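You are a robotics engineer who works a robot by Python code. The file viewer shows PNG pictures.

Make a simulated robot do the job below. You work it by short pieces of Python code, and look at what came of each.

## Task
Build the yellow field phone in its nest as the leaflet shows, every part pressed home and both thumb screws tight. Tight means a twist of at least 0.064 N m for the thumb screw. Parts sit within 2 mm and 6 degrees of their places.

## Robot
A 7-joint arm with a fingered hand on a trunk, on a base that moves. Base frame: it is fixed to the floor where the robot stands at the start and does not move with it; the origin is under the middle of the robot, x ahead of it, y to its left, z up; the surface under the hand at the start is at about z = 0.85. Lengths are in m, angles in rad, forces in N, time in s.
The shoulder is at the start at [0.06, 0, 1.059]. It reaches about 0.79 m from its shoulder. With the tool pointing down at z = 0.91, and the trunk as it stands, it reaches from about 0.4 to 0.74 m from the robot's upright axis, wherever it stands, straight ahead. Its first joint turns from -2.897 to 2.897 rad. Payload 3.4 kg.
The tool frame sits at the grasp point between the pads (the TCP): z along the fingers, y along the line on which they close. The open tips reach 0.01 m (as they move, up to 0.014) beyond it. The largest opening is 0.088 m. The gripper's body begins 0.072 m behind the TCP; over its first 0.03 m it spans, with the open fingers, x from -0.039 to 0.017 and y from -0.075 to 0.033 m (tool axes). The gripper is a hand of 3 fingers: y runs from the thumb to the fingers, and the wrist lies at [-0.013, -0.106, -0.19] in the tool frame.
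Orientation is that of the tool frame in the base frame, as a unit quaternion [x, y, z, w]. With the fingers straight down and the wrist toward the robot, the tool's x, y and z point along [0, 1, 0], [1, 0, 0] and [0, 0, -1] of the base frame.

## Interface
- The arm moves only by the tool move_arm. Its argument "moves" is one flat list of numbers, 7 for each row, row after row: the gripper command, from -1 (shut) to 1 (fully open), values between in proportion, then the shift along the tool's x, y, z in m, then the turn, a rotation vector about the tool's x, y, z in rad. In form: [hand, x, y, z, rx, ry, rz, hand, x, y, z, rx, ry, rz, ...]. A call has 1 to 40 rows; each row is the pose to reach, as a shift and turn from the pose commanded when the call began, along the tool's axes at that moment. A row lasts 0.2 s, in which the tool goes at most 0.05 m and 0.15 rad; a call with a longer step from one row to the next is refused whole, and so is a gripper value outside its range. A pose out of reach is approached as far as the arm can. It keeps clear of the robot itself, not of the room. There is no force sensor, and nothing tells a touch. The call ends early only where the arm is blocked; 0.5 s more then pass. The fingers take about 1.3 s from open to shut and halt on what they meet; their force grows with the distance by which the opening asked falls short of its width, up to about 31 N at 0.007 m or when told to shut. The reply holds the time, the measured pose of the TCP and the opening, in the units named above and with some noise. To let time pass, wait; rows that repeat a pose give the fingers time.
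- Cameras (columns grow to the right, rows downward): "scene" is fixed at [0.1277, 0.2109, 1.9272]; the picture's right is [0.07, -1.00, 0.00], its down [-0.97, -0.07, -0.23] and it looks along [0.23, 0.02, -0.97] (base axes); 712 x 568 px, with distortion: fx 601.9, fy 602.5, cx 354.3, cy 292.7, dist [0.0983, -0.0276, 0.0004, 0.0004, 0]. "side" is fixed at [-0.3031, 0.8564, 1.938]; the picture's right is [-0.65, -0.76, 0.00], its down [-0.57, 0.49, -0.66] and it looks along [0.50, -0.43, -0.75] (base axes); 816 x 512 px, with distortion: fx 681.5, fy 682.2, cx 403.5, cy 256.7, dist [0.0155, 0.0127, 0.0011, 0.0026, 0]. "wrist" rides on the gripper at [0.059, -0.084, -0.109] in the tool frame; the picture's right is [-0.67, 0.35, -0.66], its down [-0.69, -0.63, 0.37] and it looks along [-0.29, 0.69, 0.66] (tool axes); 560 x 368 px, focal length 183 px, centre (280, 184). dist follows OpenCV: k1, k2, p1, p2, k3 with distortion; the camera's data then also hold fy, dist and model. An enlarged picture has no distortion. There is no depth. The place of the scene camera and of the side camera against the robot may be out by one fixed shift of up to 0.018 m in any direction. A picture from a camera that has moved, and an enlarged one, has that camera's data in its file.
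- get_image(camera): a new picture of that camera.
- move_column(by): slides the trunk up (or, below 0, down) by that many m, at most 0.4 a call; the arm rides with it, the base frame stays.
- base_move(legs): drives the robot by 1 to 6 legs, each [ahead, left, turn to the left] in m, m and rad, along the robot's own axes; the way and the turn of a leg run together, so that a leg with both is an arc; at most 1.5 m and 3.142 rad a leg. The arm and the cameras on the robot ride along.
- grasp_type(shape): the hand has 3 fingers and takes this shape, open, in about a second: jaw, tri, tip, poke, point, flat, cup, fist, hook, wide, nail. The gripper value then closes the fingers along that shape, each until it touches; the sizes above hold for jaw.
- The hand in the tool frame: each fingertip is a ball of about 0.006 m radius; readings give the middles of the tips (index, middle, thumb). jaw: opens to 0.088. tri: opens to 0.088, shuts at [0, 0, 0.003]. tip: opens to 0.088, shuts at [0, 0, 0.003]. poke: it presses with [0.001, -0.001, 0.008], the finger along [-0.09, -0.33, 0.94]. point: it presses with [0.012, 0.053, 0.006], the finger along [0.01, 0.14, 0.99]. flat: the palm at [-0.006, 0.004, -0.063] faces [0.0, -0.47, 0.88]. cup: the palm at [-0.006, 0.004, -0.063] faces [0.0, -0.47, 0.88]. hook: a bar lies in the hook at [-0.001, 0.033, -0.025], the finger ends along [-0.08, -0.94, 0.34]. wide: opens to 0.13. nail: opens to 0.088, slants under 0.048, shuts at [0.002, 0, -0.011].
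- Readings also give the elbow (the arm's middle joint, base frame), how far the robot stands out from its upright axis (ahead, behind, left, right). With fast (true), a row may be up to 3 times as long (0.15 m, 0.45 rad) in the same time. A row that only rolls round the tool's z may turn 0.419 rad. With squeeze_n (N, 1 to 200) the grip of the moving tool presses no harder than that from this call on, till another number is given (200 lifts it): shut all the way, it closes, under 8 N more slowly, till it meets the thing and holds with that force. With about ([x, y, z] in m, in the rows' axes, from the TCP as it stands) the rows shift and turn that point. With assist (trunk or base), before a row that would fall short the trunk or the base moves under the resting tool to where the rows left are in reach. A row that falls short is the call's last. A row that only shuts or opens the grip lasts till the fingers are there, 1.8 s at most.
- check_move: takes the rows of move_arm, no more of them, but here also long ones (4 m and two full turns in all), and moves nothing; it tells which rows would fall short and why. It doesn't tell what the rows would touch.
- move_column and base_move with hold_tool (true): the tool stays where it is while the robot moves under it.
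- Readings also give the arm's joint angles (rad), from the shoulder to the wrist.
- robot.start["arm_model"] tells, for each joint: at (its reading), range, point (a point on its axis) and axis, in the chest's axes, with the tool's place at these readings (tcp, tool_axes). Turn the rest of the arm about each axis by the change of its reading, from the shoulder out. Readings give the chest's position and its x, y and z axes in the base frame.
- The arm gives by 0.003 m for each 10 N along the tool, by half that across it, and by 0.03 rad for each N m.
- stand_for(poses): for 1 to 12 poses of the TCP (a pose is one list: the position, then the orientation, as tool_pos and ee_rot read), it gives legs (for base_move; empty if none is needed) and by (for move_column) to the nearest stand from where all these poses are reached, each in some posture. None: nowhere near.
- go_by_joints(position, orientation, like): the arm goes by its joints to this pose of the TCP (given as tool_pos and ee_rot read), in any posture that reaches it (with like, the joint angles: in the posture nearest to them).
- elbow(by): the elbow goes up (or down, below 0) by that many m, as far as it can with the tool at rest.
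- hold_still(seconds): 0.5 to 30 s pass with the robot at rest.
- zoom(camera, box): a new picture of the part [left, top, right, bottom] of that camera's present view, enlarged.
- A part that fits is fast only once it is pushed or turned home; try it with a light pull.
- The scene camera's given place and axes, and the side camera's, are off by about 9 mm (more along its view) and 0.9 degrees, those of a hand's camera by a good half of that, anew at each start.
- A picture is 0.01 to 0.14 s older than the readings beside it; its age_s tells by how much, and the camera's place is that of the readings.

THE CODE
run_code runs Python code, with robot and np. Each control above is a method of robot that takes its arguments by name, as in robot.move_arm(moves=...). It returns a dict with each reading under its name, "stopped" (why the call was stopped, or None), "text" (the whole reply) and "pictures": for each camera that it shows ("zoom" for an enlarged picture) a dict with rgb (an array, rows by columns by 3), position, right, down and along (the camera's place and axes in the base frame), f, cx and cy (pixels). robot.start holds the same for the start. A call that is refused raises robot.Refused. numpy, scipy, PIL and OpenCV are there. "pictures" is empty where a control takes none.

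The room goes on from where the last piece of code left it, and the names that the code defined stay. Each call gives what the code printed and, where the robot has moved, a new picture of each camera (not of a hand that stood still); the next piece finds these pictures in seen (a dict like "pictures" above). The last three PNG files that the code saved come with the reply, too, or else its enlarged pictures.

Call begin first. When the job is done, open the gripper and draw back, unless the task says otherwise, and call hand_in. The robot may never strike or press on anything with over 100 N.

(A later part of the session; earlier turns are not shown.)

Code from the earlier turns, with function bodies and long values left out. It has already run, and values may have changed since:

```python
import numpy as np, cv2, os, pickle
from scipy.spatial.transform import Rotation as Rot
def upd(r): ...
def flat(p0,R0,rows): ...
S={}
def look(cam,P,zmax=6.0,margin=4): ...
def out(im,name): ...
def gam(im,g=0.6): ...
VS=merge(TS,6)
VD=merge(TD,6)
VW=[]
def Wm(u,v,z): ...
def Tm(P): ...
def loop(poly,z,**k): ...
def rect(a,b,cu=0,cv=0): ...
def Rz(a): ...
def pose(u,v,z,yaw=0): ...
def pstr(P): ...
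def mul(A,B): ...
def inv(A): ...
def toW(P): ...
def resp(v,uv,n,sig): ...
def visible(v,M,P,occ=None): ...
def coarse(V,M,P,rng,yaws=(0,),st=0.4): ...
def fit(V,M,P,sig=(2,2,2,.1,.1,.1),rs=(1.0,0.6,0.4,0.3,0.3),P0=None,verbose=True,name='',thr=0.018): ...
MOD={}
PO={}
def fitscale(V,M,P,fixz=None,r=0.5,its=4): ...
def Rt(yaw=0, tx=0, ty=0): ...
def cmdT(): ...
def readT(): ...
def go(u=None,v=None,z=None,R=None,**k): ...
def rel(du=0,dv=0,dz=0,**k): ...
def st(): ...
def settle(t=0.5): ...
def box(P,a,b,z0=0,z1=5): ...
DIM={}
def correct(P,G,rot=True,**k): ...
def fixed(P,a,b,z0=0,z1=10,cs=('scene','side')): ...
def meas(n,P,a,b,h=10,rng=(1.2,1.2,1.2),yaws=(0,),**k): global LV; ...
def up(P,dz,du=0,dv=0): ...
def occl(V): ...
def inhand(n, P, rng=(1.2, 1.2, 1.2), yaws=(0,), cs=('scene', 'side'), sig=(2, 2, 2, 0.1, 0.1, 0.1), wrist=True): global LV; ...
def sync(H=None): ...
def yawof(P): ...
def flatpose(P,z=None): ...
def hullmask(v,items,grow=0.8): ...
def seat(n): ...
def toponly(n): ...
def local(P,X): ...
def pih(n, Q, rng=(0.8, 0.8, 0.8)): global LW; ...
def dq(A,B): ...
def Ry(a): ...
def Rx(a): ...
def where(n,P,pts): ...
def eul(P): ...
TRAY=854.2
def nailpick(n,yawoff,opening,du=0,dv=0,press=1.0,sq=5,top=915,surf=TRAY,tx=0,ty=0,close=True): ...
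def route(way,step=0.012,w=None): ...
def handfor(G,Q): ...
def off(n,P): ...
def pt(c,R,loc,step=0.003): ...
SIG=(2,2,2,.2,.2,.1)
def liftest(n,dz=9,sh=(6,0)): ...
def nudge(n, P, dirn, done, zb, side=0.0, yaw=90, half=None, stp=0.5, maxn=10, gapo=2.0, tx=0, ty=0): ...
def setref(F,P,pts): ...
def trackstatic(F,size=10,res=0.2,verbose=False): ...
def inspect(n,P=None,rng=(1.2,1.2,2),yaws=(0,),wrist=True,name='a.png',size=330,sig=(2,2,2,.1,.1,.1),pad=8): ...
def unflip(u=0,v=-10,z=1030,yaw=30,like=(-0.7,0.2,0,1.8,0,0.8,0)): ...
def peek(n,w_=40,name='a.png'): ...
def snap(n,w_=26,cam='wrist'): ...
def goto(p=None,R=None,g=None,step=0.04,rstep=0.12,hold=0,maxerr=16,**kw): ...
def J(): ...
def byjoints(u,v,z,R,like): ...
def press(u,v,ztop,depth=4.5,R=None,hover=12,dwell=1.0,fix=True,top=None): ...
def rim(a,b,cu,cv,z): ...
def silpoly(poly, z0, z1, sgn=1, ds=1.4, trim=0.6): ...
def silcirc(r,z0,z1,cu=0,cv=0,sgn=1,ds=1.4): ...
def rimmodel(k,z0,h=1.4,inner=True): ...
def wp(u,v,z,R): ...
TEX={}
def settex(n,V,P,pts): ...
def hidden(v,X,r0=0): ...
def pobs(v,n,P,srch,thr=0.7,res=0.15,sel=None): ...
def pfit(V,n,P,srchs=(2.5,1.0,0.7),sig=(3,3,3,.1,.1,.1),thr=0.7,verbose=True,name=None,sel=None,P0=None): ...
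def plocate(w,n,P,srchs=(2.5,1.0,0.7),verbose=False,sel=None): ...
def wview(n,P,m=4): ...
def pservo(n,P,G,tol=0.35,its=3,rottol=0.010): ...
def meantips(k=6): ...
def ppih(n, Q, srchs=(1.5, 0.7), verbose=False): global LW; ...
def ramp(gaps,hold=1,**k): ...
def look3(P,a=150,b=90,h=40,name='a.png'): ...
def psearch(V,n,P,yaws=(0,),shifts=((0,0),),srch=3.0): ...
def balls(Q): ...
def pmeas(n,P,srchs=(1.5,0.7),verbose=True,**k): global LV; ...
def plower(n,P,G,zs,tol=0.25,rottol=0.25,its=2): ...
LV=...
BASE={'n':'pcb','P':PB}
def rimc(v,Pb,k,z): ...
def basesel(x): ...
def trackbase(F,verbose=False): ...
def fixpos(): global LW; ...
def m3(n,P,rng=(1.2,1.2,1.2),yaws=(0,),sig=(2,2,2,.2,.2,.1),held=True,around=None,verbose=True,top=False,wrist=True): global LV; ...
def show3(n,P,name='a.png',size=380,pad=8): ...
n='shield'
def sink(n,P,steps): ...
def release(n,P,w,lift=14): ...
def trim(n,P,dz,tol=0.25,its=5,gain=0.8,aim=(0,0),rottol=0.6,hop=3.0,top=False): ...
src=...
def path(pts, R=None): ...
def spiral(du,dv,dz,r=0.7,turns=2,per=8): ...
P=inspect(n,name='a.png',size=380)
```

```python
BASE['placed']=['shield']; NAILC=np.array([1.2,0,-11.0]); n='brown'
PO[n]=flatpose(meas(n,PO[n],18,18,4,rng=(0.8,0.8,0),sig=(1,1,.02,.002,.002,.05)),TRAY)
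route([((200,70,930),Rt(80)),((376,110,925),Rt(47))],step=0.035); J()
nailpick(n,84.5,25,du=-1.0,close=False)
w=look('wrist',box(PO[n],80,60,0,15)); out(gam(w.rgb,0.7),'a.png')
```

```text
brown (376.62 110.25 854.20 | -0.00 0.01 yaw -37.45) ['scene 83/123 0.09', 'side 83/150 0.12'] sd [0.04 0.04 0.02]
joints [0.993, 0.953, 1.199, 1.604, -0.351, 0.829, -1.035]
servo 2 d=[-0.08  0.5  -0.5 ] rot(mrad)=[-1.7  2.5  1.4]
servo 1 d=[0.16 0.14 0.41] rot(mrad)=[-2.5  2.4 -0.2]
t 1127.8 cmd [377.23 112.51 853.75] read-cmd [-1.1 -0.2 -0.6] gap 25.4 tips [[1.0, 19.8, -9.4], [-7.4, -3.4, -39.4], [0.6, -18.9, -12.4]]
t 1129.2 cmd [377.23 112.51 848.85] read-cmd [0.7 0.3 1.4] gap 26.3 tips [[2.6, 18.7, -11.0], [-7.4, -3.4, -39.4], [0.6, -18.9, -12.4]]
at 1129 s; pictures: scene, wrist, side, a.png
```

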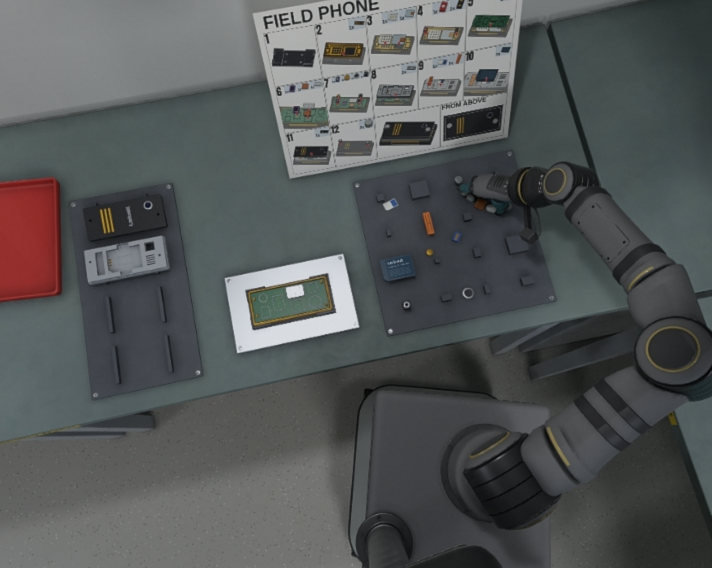

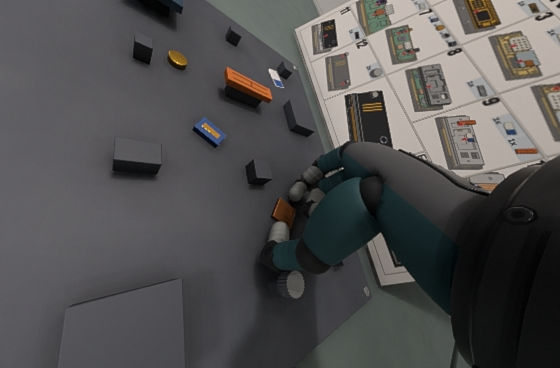

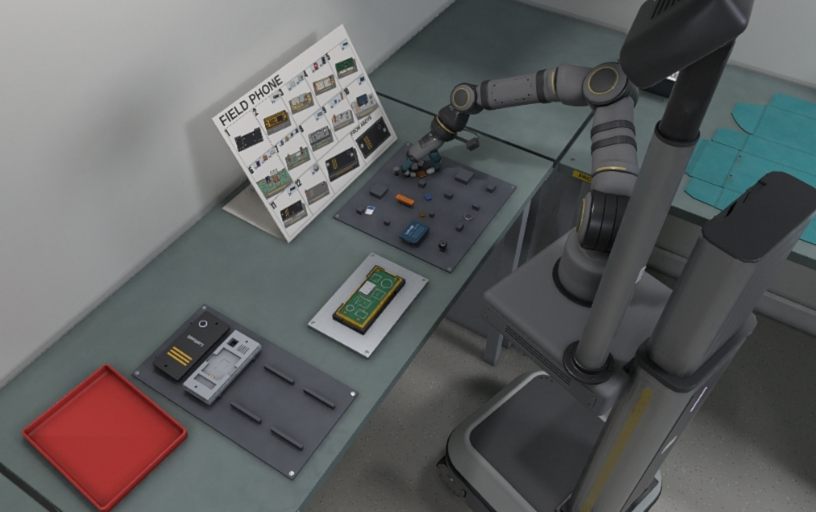

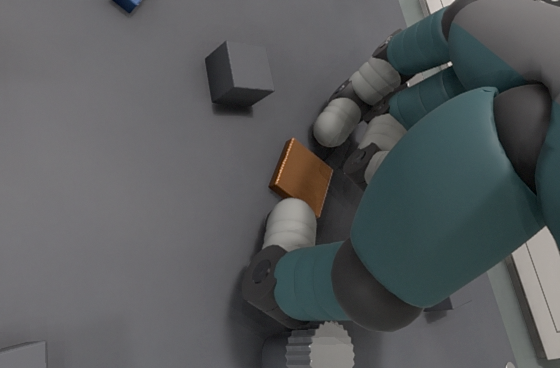

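```python
goto(g=-1,hold=1,squeeze_n=5); settle(); st()
Q=liftest(n,dz=9,sh=(-4,0)); print(pstr(Q))
```

```text
t 1131.2 cmd [377.23 112.51 848.85] read-cmd [-0.6 -0.2  1.5] gap 15.9 tips [[2.0, 12.6, -10.6], [-6.9, -2.6, -48.2], [1.8, -13.9, -11.8]]
t 1134.7 cmd [377.23 112.51 857.85] read-cmd [-0.9 -0.2  0.4] gap 15.3 tips [[2.1, 12.1, -11.1], [-6.9, -2.6, -48.2], [1.8, -13.9, -11.8]]
brown (376.05 110.24 860.21 | 10.36 2.60 yaw -40.08) ['scene 55/95 0.07', 'side 53/108 0.13'] sd [0.15 0.11 0.15]
  wrist (375.85 110.57 858.35 | 10.02 1.17 yaw -40.68) ['wrist 93/106 0.03'] sd [0.14 0.45 0.46]
tips in part [[-12.4, 0.9, 9.0], [13.5, 2.2, 10.8]]
shift [-0.03  0.04 -0.  ] turn [ 0.8  1.5 -1.5]
t 1139.3 cmd [377.23 112.51 857.85] read-cmd [-0.4  0.1 -0.9] gap 15.1 tips [[2.1, 12.1, -11.1], [-7.5, -2.2, -48.0], [2.8, -14.3, -12.0]]
brown (375.89 111.00 860.54 | 10.33 2.71 yaw -41.92) ['scene 59/97 0.08', 'side 49/107 0.16'] sd [0.13 0.1  0.15]
  wrist (375.61 111.24 858.94 | 10.09 2.05 yaw -42.65) ['wrist 92/98 0.03'] sd [0.12 0.4  0.4 ]
tips in part [[-12.8, 1.2, 6.8], [13.5, 0.5, 9.1]]
(1.35 0.25 -1.49 | -169.40 -2.23 yaw -90.14)
at 1139 s; pictures: scene, wrist, side, a.png
```

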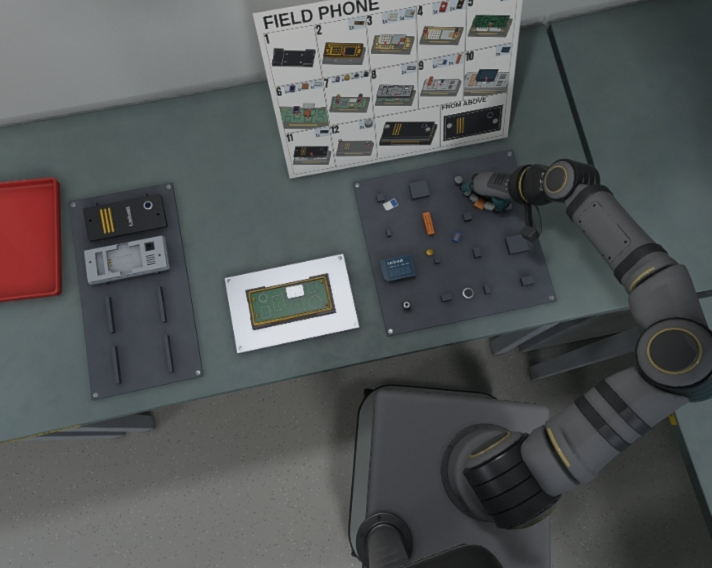

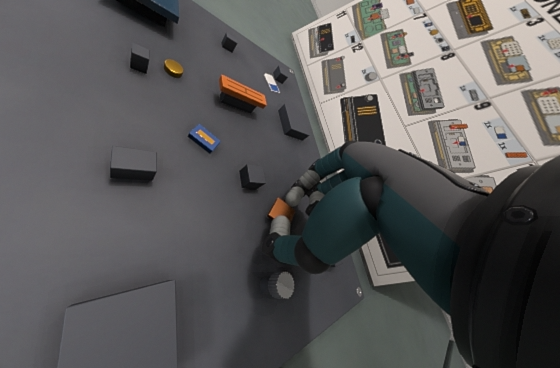

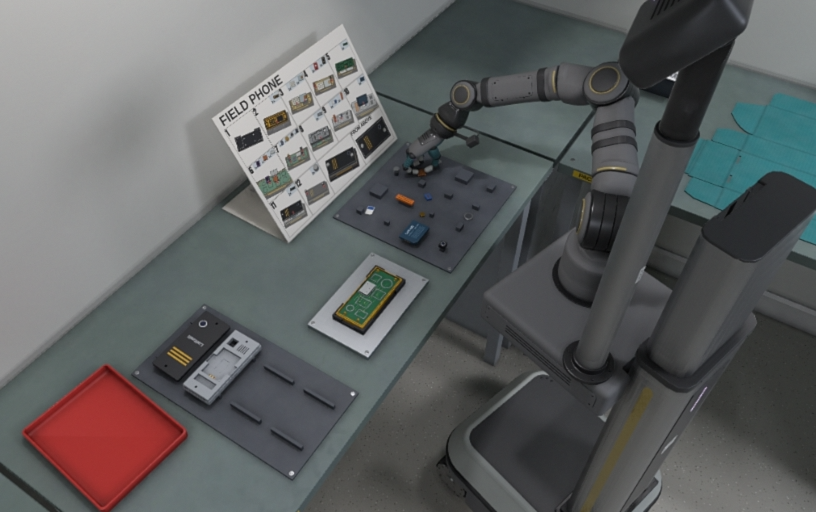

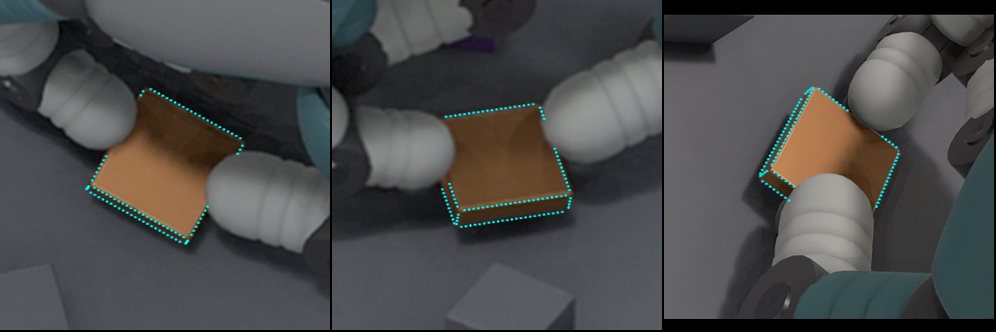

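```python
src='''
def tocarry(n,Q,via,w,dz=9,zlow=878,yaw=0):
    c=Tm(S['cp']); R0=S['cR']; G=mul(up(seat(n),dz),pose(0,0,0,yaw)); p2,R2=handfor(G,Q); zl=zlow+p2[2]-G[1][2]
    rv=Rot.from_matrix(R2@R0.T).as_rotvec(); pts=[np.array(c[:2])]+[np.array(v,float) for v in via]; L=np.cumsum([0]+[np.linalg.norm(b-a) for a,b in zip(pts,pts[1:])])
    way=[((c[0],c[1],zl),R0)]+[((*p,zl),Rot.from_rotvec(rv*l/L[-1]).as_matrix()@R0) for p,l in zip(pts[1:],L[1:])]
    way+=[((pts[-1][0]-10,pts[-1][1],p2[2]+1),R2),((p2[0],p2[1],p2[2]+1),R2)]
    route(way,step=0.012,w=w); st(); J()
    Q2=pih(n,Q); print(dq(Q,Q2)); return m3(n,mul(readT(),Q2),rng=(1.6,1.6,1.6))
def level(n,P,dz,tilt=(2,0),k=0.9):
    G=mul(up(seat(n),dz),(Rx(tilt[0])@Ry(tilt[1]),np.zeros(3))); G=(Rot.from_rotvec(Rot.from_matrix(G[0]@P[0].T).as_rotvec()*k).as_matrix()@P[0],G[1])
    correct(P,G,step=0.002); return m3(n,G)
def corners(n,P): print(where(n,P,[(x,y,0) for x,y in rect(*DIM[n][:2])]).tolist())
'''
open('/workdir/lib10.py','a').write(src); exec(src)
P=tocarry(n,Q,[(300,120),(230,100),(130,10)],12)
P=level(n,P,4.5); P=trim(n,P,3.0,tol=0.45,its=3,rottol=1.2); corners(n,P); show3(n,P)
```

```text
t 1151.0 cmd [ 10.87 -11.71 887.03] read-cmd [-0.3  1.9 -1.4] gap 13.1 tips [[3.4, 12.5, -10.6], [-7.5, -2.2, -48.0], [3.4, -13.9, -10.9]]
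joints [0.232, 0.99, 1.211, 1.785, -0.398, 0.787, -0.843]
shift [0.58 0.21 1.6 ] turn [-1.7  0.4  1.4]
brown off seat (1.29 0.93 9.32 | 2.53 -0.53 yaw -2.66) [6] abs (11.86 -11.82 888.05 | 2.60 -0.57 yaw -2.73) ['scene 59/98 0.06', 'side 59/102 0.11', 'wrist 48/88 0.12'] sd [0.06 0.05 0.09]
brown off seat (0.71 -0.52 4.86 | 3.53 -0.04 yaw 3.11) [5] abs (11.27 -13.24 883.58 | 3.50 -0.11 yaw 3.08) ['scene 55/96 0.08', 'side 79/102 0.07', 'wrist 66/99 0.08'] sd [0.07 0.05 0.1 ]
brown off seat (0.50 -1.21 3.25 | 4.30 0.06 yaw 0.86) [3] abs (11.05 -13.94 881.97 | 4.30 0.00 yaw 0.85) ['scene 53/94 0.09', 'side 64/102 0.11', 'wrist 55/69 0.08'] sd [0.07 0.05 0.1 ]
brown off seat (0.23 1.44 2.73 | 3.71 -0.44 yaw 0.78) [5] abs (10.78 -11.32 881.47 | 3.72 -0.44 yaw 0.72) ['scene 60/99 0.08', 'side 64/101 0.09', 'wrist 82/106 0.06'] sd [0.07 0.05 0.1 ]
brown off seat (-0.51 -0.46 4.08 | 4.71 -0.36 yaw 1.22) [4] abs (10.05 -13.19 882.81 | 4.72 -0.35 yaw 1.20) ['scene 55/99 0.10', 'side 60/103 0.09', 'wrist 54/77 0.08'] sd [0.06 0.05 0.09]
[[-9.15, -9.58, 3.29], [8.53, -9.21, 3.4], [8.14, 8.66, 4.87], [-9.54, 8.28, 4.76]]
at 1160 s; pictures: scene, wrist, side, a.png
```

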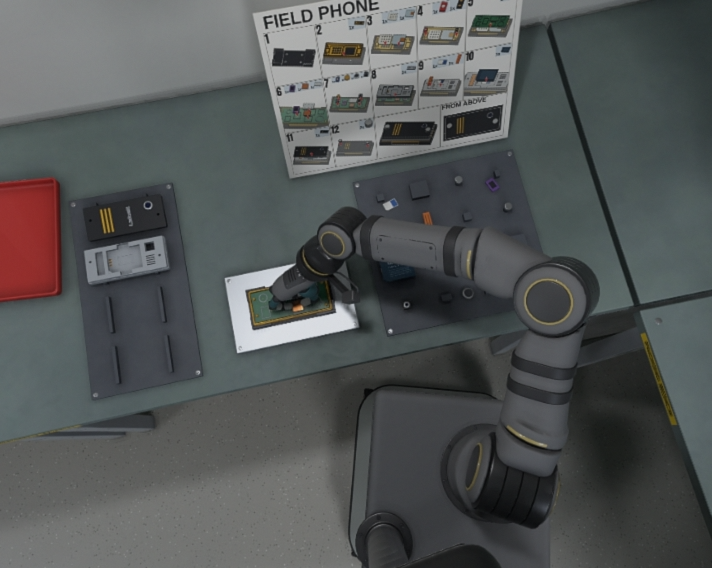

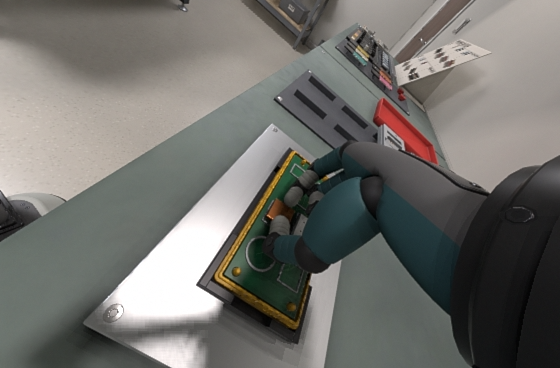

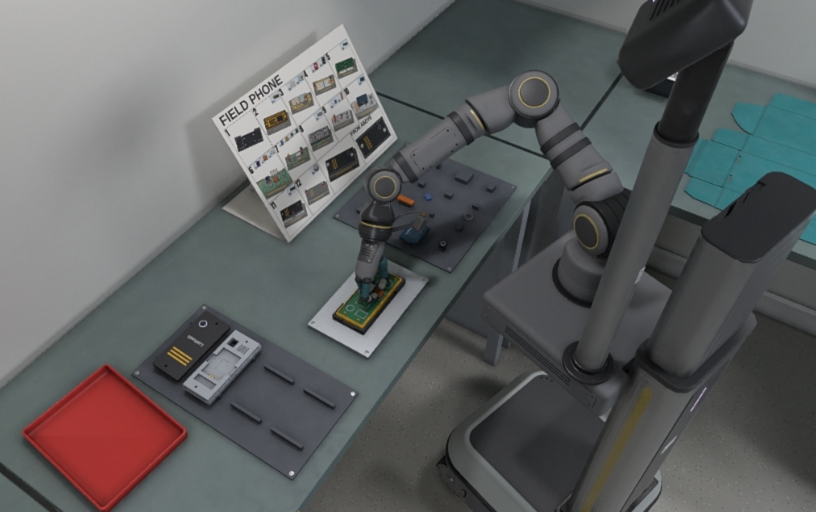

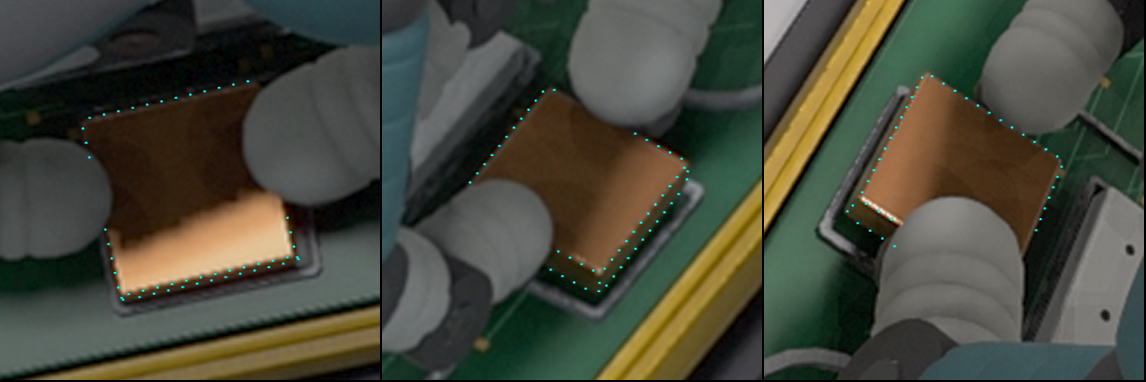

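```python
rel(0.3,0.4,-1.5,step=0.0007); settle(); P=m3(n,up(P,-1.5,0.3,0.4)); e=off(n,P)[1]
spiral(-e[0]*0.6,-e[1]*0.6,-min(2.4,e[2]-0.3),r=0.7,turns=3); st(); P=m3(n,up(seat(n),0.8),yaws=(-2,0,2)); corners(n,P); show3(n,P)
```

```text
pfit: nothing seen
brown off seat (-0.78 -0.70 2.99 | 2.84 -0.49 yaw 1.45) [26] abs (9.78 -13.42 881.74 | 2.90 -0.51 yaw 1.44) ['scene 14/94 0.31', 'side 34/103 0.25', 'wrist 54/97 0.09'] sd [0.08 0.06 0.13]
t 1166.8 cmd [  9.22 -11.6  876.54] read-cmd [-1.1  0.7  0.4] gap 13.2 tips [[3.2, 12.2, -9.6], [-7.5, -2.2, -48.0], [2.6, -13.4, -11.0]]
brown off seat (-0.15 0.30 0.15 | 2.99 0.23 yaw 1.53) [2] abs (10.76 -13.08 878.89 | 3.10 0.26 yaw 1.55) ['scene 50/104 0.10', 'side 69/103 0.11', 'wrist 51/105 0.09'] sd [0.07 0.06 0.1 ]
[[-8.74, -8.89, -0.28], [8.93, -8.42, -0.35], [8.45, 9.48, 0.58], [-9.22, 9.01, 0.66]]
at 1167 s; pictures: scene, wrist, side, a.png
```

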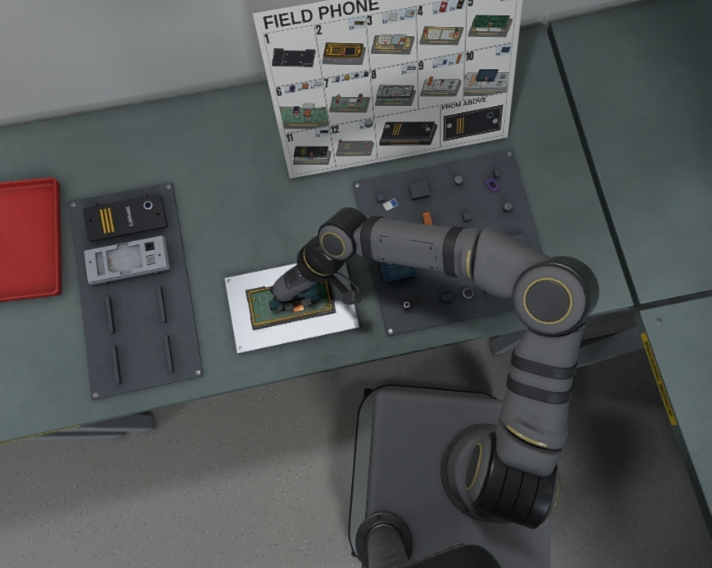

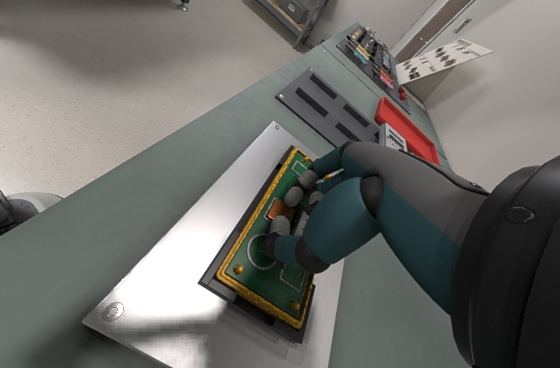

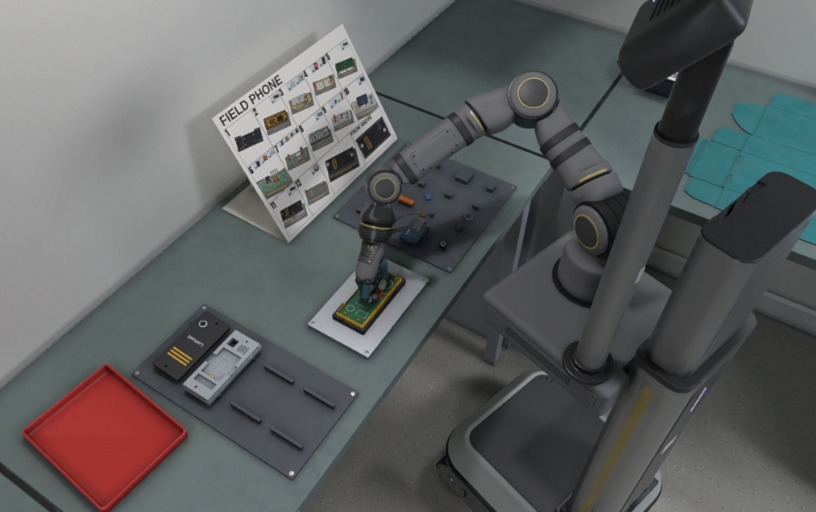

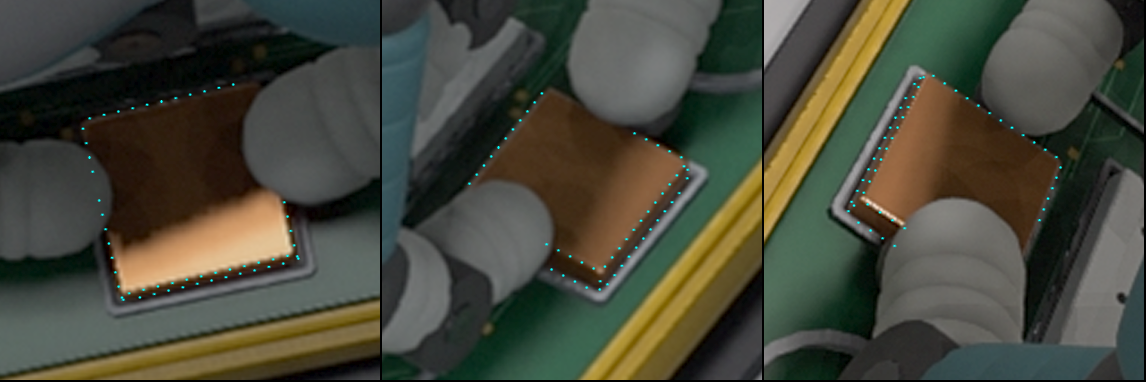

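```python
release(n,P,18); goto(R=Rt(90),step=0.01); go(25,55,915,step=0.02); settle()
P=inspect(n,name='a.png',size=330); BASE['placed']=['shield','brown']
if abs(eul(off(n,P))[:2]).max()<3 and off(n,P)[1][2]<0.5:
    n='purple'; PO[n]=flatpose(meas(n,PO[n],17,24,4,rng=(0.8,0.8,0),sig=(1,1,.02,.002,.002,.05)),TRAY)
    route([((200,70,930),Rt(90)),((408,138,925),Rt(108))],step=0.035); J()
    nailpick(n,87,24,dv=-3.2,close=False)
    w=look('wrist',box(PO[n],80,60,0,15)); out(gam(w.rgb,0.7),'b.png')
```

```text
t 1168.7 cmd [  9.22 -11.6  876.54] read-cmd [-1.1  0.6  0.4] gap 20.5 tips [[2.0, 17.9, -10.2], [-6.9, -3.0, -39.9], [1.9, -17.1, -11.8]]
brown off seat (-0.09 -0.35 -0.27 | -2.13 -0.40 yaw 0.93) [30] abs (10.81 -13.67 878.45 | -2.08 -0.34 yaw 1.03) ['scene 21/92 0.29', 'side 61/92 0.11', 'wrist 64/92 0.10'] sd [0.06 0.05 0.07]
purple (408.14 142.90 854.20 | -0.01 0.01 yaw 21.19) ['scene 82/174 0.14', 'side 90/148 0.12'] sd [0.04 0.04 0.02]
Traceback (most recent call last):
  File "code143", line 5, in <module>
    route([((200,70,930),Rt(90)),((408,138,925),Rt(108))],step=0.035); J()
    ~~~~~^^^^^^^^^^^^^^^^^^^^^^^^^^^^^^^^^^^^^^^^^^^^^^^^^^^^^^^^^^^^
RuntimeError: would fall short: row 2 (row 2: joint 6 at its end (1 is at the shoulder); short by 0.015 m and 0.017 rad; no clear posture reaches the last pose from here; it does with the base 0.1 m ahead and 0.0 to the left; it does with the tool turned by [-0.436, -0.297, 0.0] rad about the base axes; with assist the robot looks for a place from which the rows are in reach)
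fingertips at the last pose, as now bent (base frame): [[0.598, 0.01, 0.935], [0.617, -0.002, 0.965], [0.618, -0.018, 0.936]]
at 1174 s; pictures: scene, wrist, side, a.png
```

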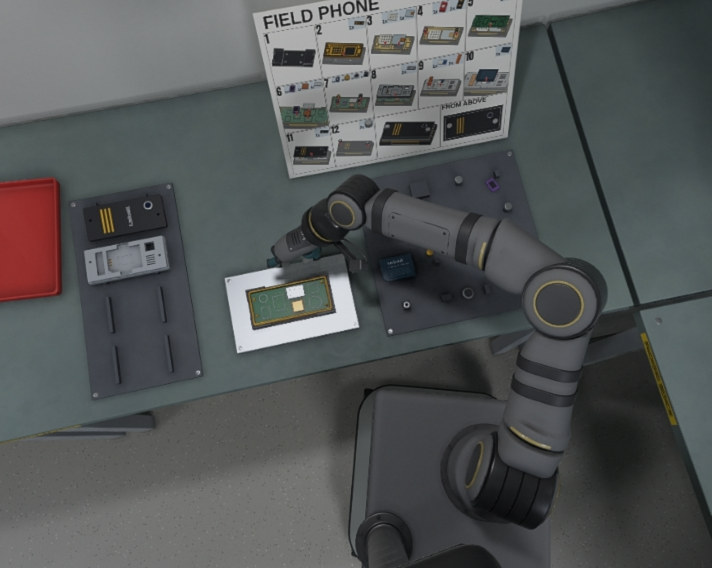

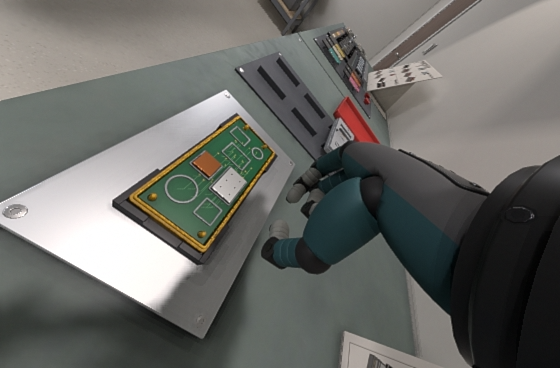

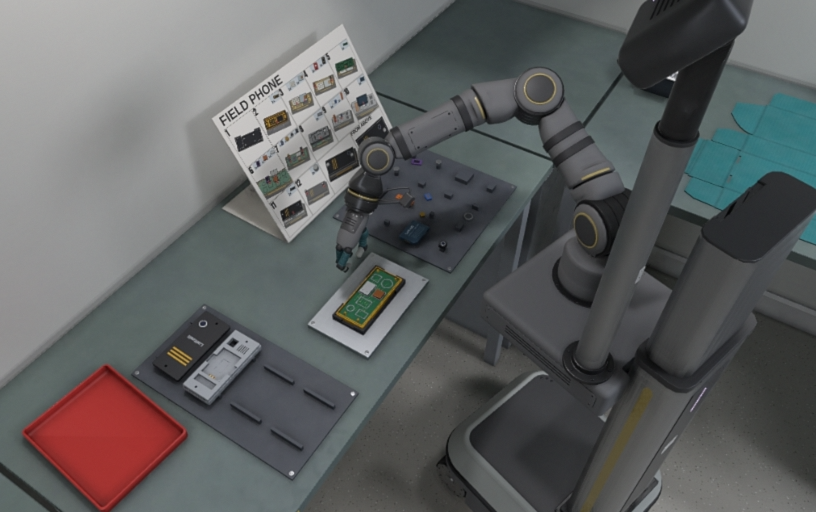

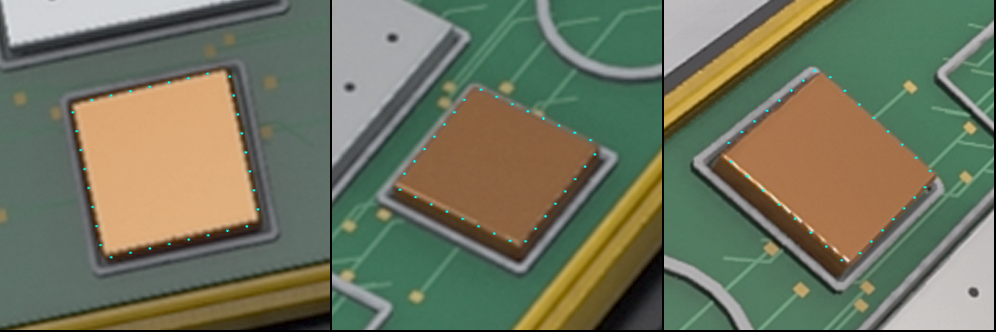

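```python
route([((200,70,930),Rt(70)),((408,140,925),Rt(21))],step=0.035); J()
nailpick(n,0,32,close=False)
w=look('wrist',box(PO[n],80,80,0,15)); out(gam(w.rgb,0.7),'b.png')
```

```text
joints [0.922, 0.812, 1.037, 1.621, -0.349, 0.574, -0.634]
servo 2 d=[-0.1  -0.01  0.45] rot(mrad)=[ 1.6 -0.2 -4.3]
servo 2 d=[-1.26 -1.15 -0.41] rot(mrad)=[ 3.   1.1 -3. ]
t 1188.4 cmd [407.85 142.89 852.87] read-cmd [-1.8  0.2 -0.6] gap 31.6 tips [[1.6, 21.8, -10.5], [-6.9, -3.0, -39.9], [1.5, -22.8, -11.0]]
t 1189.6 cmd [407.85 142.89 848.78] read-cmd [0.9 0.8 0.7] gap 32.2 tips [[1.3, 22.8, -10.5], [-6.9, -3.0, -39.9], [1.5, -22.8, -11.0]]
at 1190 s; pictures: scene, wrist, side, b.png
```

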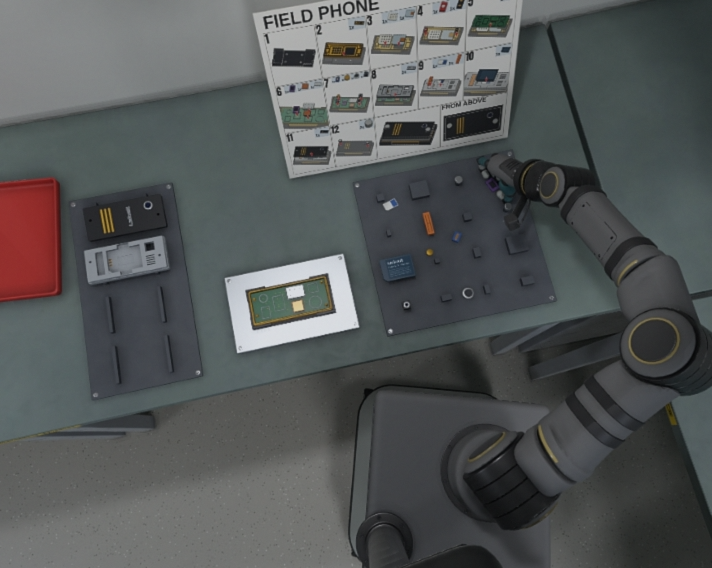

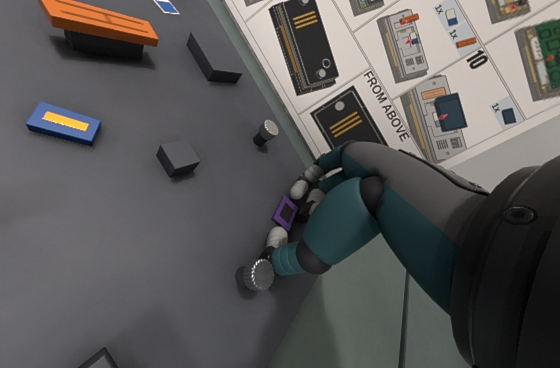

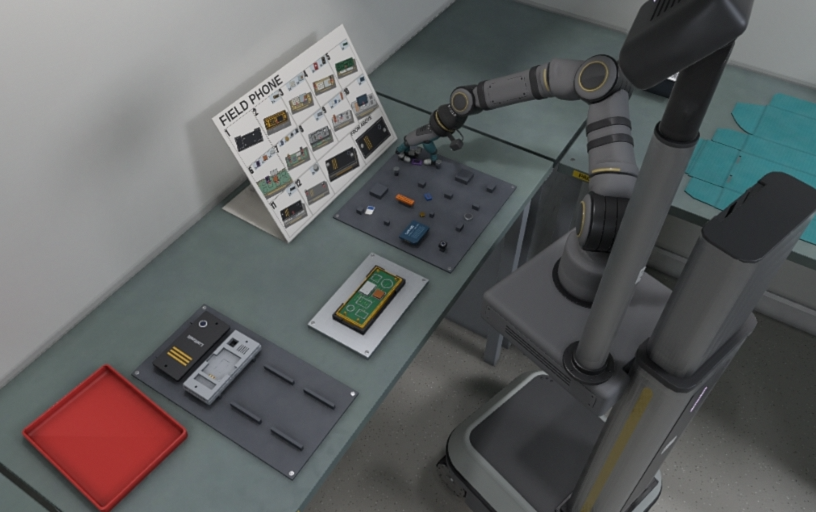

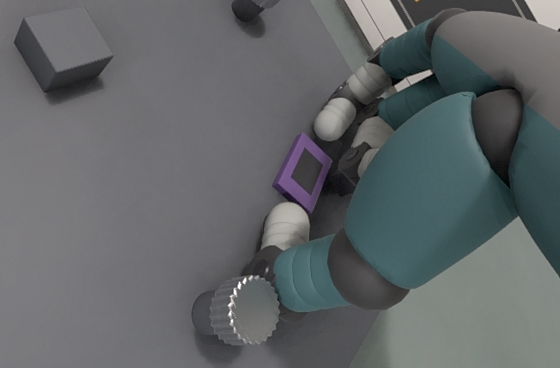

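```python
goto(g=-1,hold=1,squeeze_n=5); settle(); st()
Q=liftest(n,dz=9,sh=(-1.5,3.5)); print(pstr(Q))
w=look('wrist',box(pose(420.2,90.7,854),24,24,0,24)); out(gam(w.rgb,0.7),'b.png')
```

```text
t 1191.2 cmd [407.85 142.89 848.78] read-cmd [1.  0.5 0.6] gap 19.6 tips [[2.7, 15.0, -11.2], [-6.6, -3.1, -45.9], [2.3, -16.3, -12.3]]
t 1195.0 cmd [407.85 142.89 857.78] read-cmd [ 0.7  0.2 -1.2] gap 18.9 tips [[2.4, 15.0, -10.2], [-7.0, -2.5, -47.2], [2.3, -16.5, -11.3]]
purple (408.54 142.68 860.75 | -2.80 -4.17 yaw 21.47) ['scene 64/126 0.06', 'side 58/117 0.15'] sd [0.09 0.12 0.13]
  wrist (409.72 142.84 858.59 | -1.47 -5.46 yaw 22.18) ['wrist 80/124 0.05'] sd [0.13 0.53 0.49]
tips in part [[-2.0, 14.2, 9.7], [-2.5, -17.4, 10.0]]
shift [-0.38 -0.05  1.  ] turn [-0.8 -3.3  3.3]
t 1199.2 cmd [407.85 142.89 857.78] read-cmd [-1.5 -0.1  0.3] gap 18.1 tips [[2.4, 13.6, -10.3], [-7.0, -2.5, -47.2], [1.7, -17.6, -10.6]]
purple (409.66 142.91 855.76 | -0.16 -8.36 yaw 19.21) ['scene 62/126 0.07', 'side 61/127 0.13'] sd [0.08 0.12 0.13]
  wrist (408.76 144.11 857.78 | -0.35 -10.31 yaw 18.81) ['wrist 116/124 0.03'] sd [0.1  0.37 0.36]
tips in part [[-4.1, 14.4, 13.5], [-2.5, -16.7, 13.3]]
(-1.30 0.60 -0.20 | 179.22 9.58 yaw -177.84)
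at 1199 s; pictures: scene, wrist, side, a.png, b.png
```

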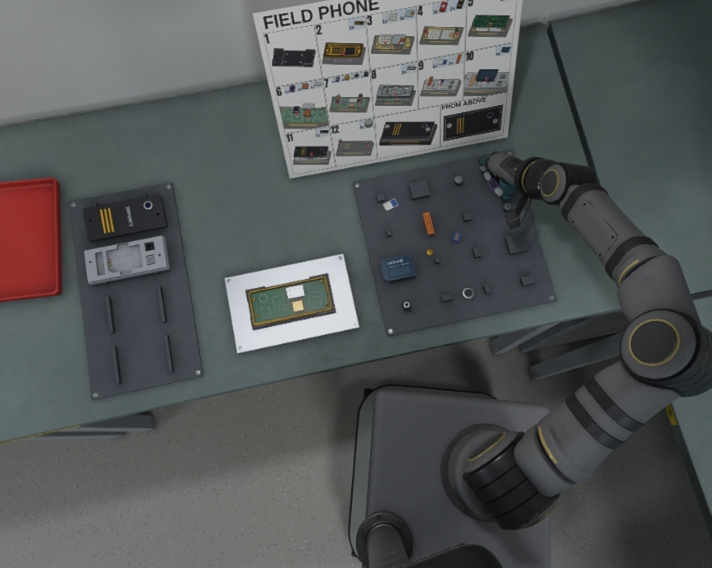

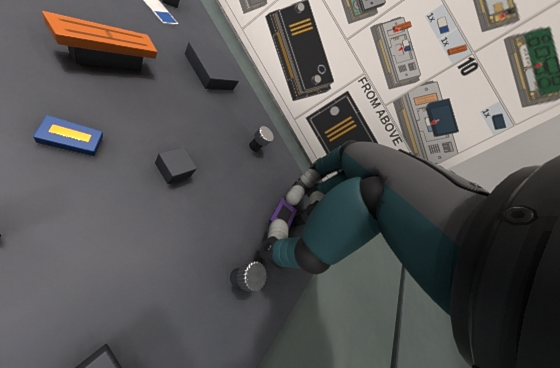

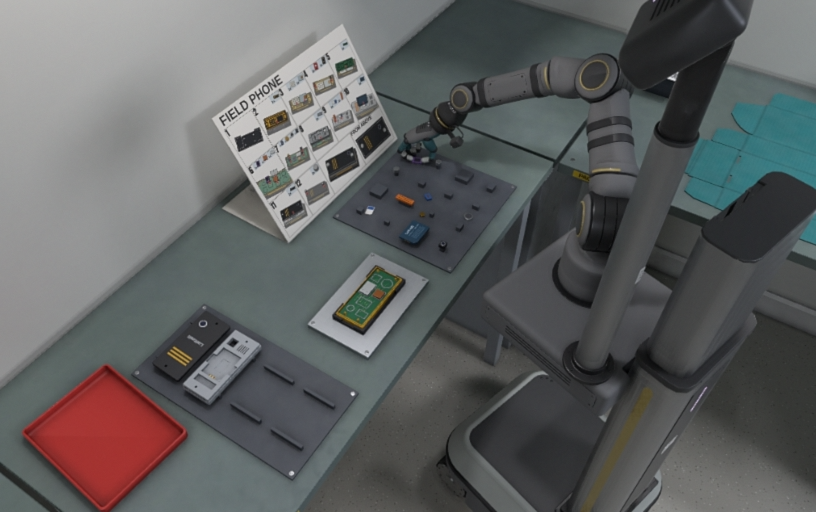

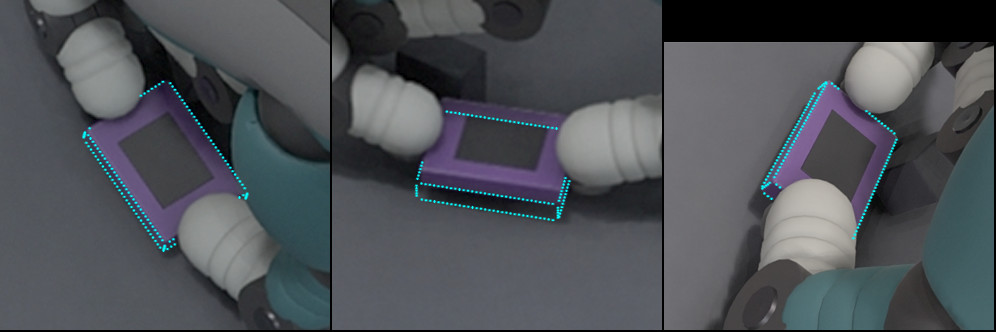

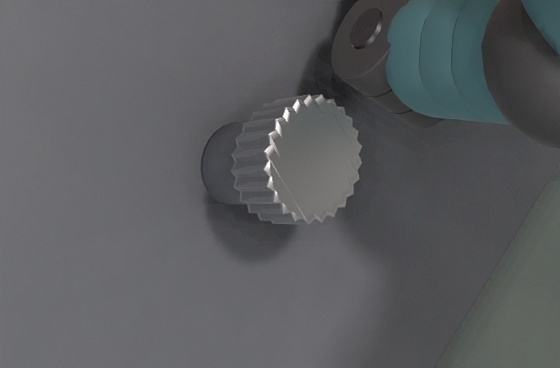

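```python
P=inhand(n,pose(408.5,142.9,860.5,19.5),rng=(1.2,1.2,1.2),sig=SIG,wrist=False); Q=pih(n,mul(inv(readT()),P)); print(pstr(Q))
P=tocarry(n,Q,[(370,125),(300,120),(230,100),(130,10)],15,zlow=880,dz=10); corners(n,P); show3(n,P); print(pstr(mul(inv(LV[2].H),P)))
```

```text
purple (406.96 140.63 862.79 | -2.09 5.52 yaw 17.65) ['scene 29/122 0.08', 'side 65/115 0.10'] sd [0.11 0.15 0.15]
(1.28 -1.57 -4.41 | 176.02 -3.85 yaw -175.59)
t 1214.1 cmd [-19.65   1.63 885.53] read-cmd [-0.3  0.7 -0.9] gap 18.3 tips [[2.0, 13.9, -10.0], [-7.0, -2.5, -47.2], [2.5, -16.9, -12.6]]
joints [-1.946, 0.555, -0.892, 2.056, -0.489, 0.297, 1.281]
shift [-0.67 -1.19  0.3 ] turn [-0.2 -1.  -0.3]
purple off seat (0.06 0.22 8.89 | 1.93 -1.95 yaw 1.94) [10] abs (-20.97 -0.10 887.61 | 2.00 -2.19 yaw 1.93) ['scene 2/73 0.18', 'side 50/118 0.14', 'wrist 34/110 0.16'] sd [0.19 0.23 0.3 ]
[[-7.59, -11.96, 8.22], [8.56, -11.41, 8.77], [7.72, 12.4, 9.57], [-8.43, 11.85, 9.02]]
(2.19 -1.12 -2.86 | 178.21 -2.10 yaw -177.63)
at 1214 s; pictures: scene, wrist, side, a.png
```

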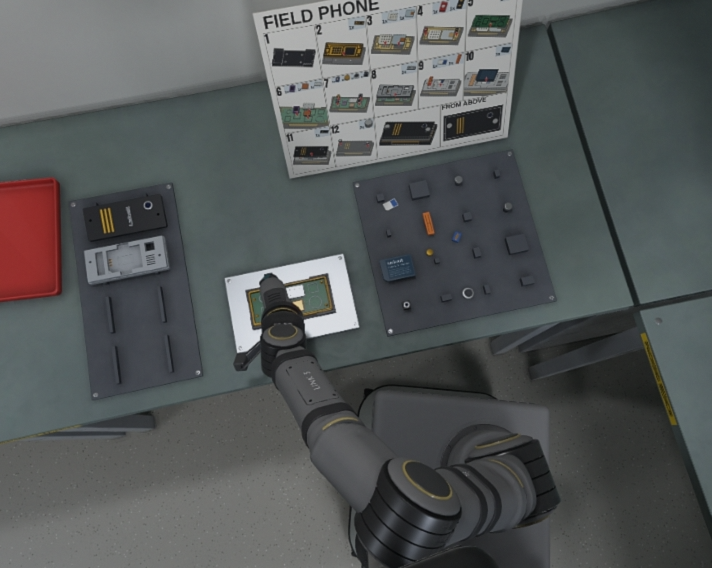

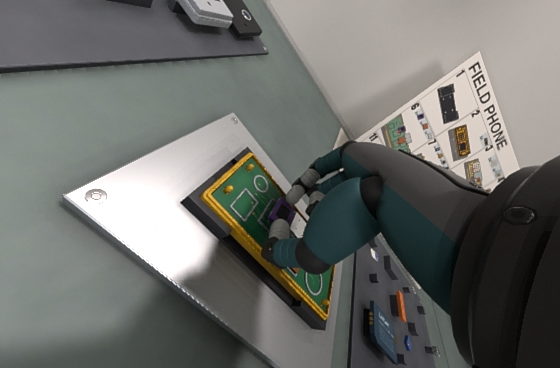

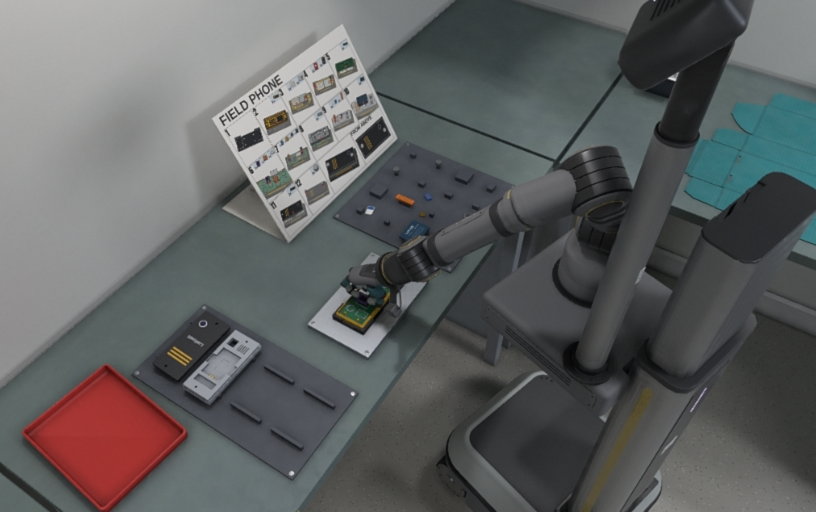

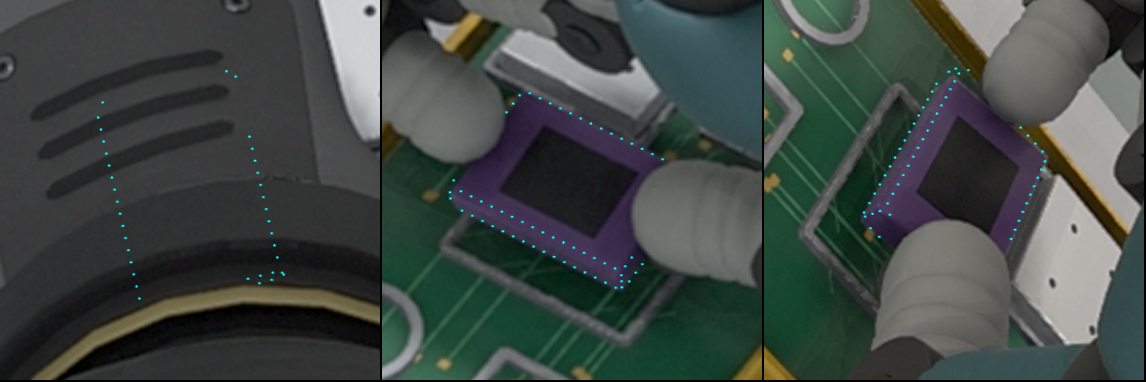

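```python
P0=PO['purple']; a,b,h=DIM['purple']
M=np.array(loop(rect(9.6,14.4),h)); V=[VS,VD,VW[0],VW[1]]
Pq=fit(V,M,P0,sig=(1,1,1,.002,.002,.01),name='sq'); print(local(P0,Pq[1]))
M2,Pq2=fitscale(V,M,Pq); print(M2[:,:3].min(0),M2[:,:3].max(0),local(P0,Pq2[1]))
M2[:,:3]+=local(P0,Pq2[1]); MOD['purple']=np.array(silpoly(rect(a,b),0,h,ds=0.7)+list(M2))
MOD['purple'][:,2]=np.clip(MOD['purple'][:,2],0,9)
fit(V,MOD['purple'],P0,name='check')
V=LV[1:]; best=None
for ry in (-10,-3,4):
    Pq=(Ry(ry)@flatpose(P)[0],P[1]); Pq=fit(V,MOD[n],coarse(V,MOD[n],Pq,(1.6,1.6,2.0),(-2,0,2)),sig=(3,3,3,.3,.3,.1),name=str(ry))
P=Pq; print(pstr(off(n,P)),pstr(mul(inv(LV[2].H),P))); show3(n,P)
```

```text
sq (407.96 143.01 854.64 | -0.02 -0.03 yaw 21.10) ['scene 34/62 0.14', 'side 42/62 0.11', 'wrist 30/62 0.16', 'wrist 17/62 0.16'] sd [0.09 0.1  0.14]
[-0.1295  0.1663  0.4373]
[-4.9165 -6.9297  3.943 ] [4.9165 6.9297 3.943 ] [-0.147   0.0074  0.4373]
check (407.96 142.75 854.48 | -0.02 1.36 yaw 21.43) ['scene 89/168 0.13', 'side 121/168 0.09', 'wrist 98/168 0.12', 'wrist 57/168 0.12'] sd [0.06 0.06 0.09]
-10 (-19.80 0.20 886.73 | -1.45 -14.63 yaw -0.49) ['side 84/134 0.10', 'wrist 90/122 0.06'] sd [0.15 0.18 0.23]
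-3 (-19.81 0.19 886.74 | -1.51 -14.45 yaw -0.41) ['side 85/134 0.10', 'wrist 88/123 0.06'] sd [0.15 0.18 0.23]
4 (-20.29 0.23 886.65 | 0.31 -3.94 yaw 0.57) ['side 78/130 0.09', 'wrist 49/112 0.12'] sd [0.19 0.2  0.29]
(0.77 0.57 7.92 | 0.31 -3.94 yaw 0.56) (1.53 -0.89 -1.82 | 176.49 -0.02 yaw -176.38)
at 1214 s; pictures: a.png
```

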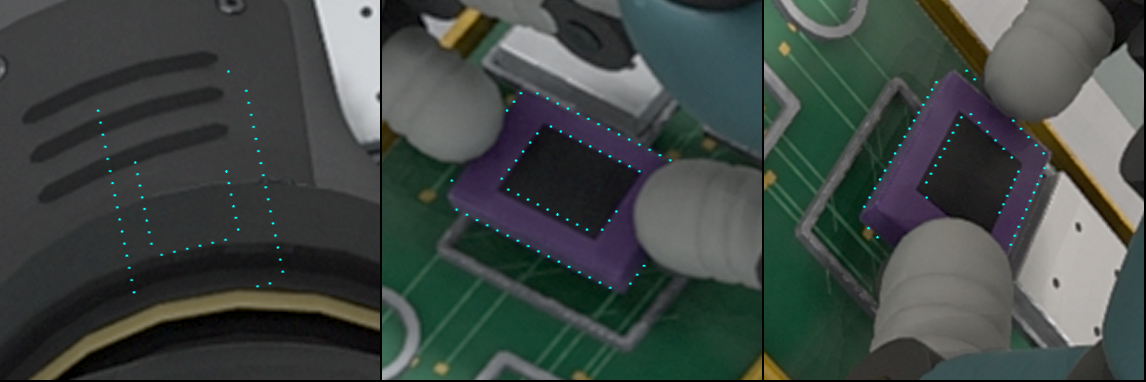

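```python
src='''
def m3(n,P,rng=(1.2,1.2,1.2),yaws=(0,),sig=(2,2,2,.2,.2,.1),held=True,around=None,verbose=True,top=False,wrist=True,tilts=((0,0),)):
    global LV
    a,b,h=DIM[n]; F=fixed(P,a,b,0,h); M=toponly(n) if top else MOD[n]
    w=None
    if wrist:
        c=flatpose(seat(n)); c=(c[0],c[1]+(BASE['P'][1]-c[1])*[0.25,0.5,0]); w=look('wrist',box(P,a+4,b+4,-2,h)+box(c,around or 80,50,0,2))
    LV=F+([w] if w is not None else [])
    if held: occl(LV)
    for v in LV: v.mask=hullmask(v,[(MOD[n],P)],grow=2.0)
    trackbase(F)
    if w is not None: TEX[BASE['n']]['n']=0; plocate(w,BASE['n'],BASE['P'],sel=basesel); w.n=TEX[BASE['n']]['n']
    for v in LV: v.mask=None
    V=[v for v in LV if v.cam not in BASE.get('skip',())]; best=None
    for tx,ty in tilts:
        P1=(Rx(tx)@Ry(ty)@P[0],P[1]); Q=coarse(V,M,P1,rng,yaws); Q=fit(V,M,Q,sig=sig,P0=P1,rs=(1.0,0.7,0.5,0.35,0.3),verbose=False); s=escore(V,M,Q)
        if best is None or s>best[0]: best=(s,Q)
    Q=best[1]
    if verbose: fit(V,M,Q,sig=sig,P0=Q,rs=(0.3,),name=n+' off seat '+pstr(mul(inv(seat(n)),Q))+(' [%d]'%w.n if w is not None else '')+' abs')
    return Q
def escore(V,M,P):
    s=0
    for v in V:
        ok,uv,n,_=visible(v,M,P)
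        if ok.sum()>3: s+=np.tanh(resp(v,uv[ok][None],n[ok][None],1.2)/0.05).mean()
    return s
'''
open('/workdir/lib10.py','a').write(src); exec(src); BASE['skip']=('scene',)
P=(Rx(-1.5)@Ry(-14.5),np.array([-19.8,0.2,886.73]))
P=level(n,P,5.0,tilt=(0,-3)); st(); J(); corners(n,P); print(pstr(mul(inv(LV[2].H),P))); show3(n,P)
```

```text
purple off seat (-0.69 -0.41 6.74 | -0.32 -2.16 yaw -0.37) [10] abs (-21.78 -0.74 885.48 | -0.31 -2.16 yaw -0.35) ['side 100/135 0.08', 'wrist 95/121 0.06'] sd [0.09 0.13 0.16]
t 1217.2 cmd [-21.12   1.12 882.56] read-cmd [ 0.   0.2 -0.2] gap 18.3 tips [[2.0, 13.9, -10.0], [-7.0, -2.5, -47.2], [2.5, -16.9, -12.6]]
joints [-1.962, 0.511, -0.93, 2.171, -0.991, 0.096, 1.868]
[[-8.84, -12.28, 6.5], [7.31, -12.38, 7.11], [7.47, 11.46, 6.97], [-8.69, 11.56, 6.37]]
(1.30 -1.20 -2.11 | 174.23 8.61 yaw -176.33)
at 1217 s; pictures: scene, wrist, side, a.png
```

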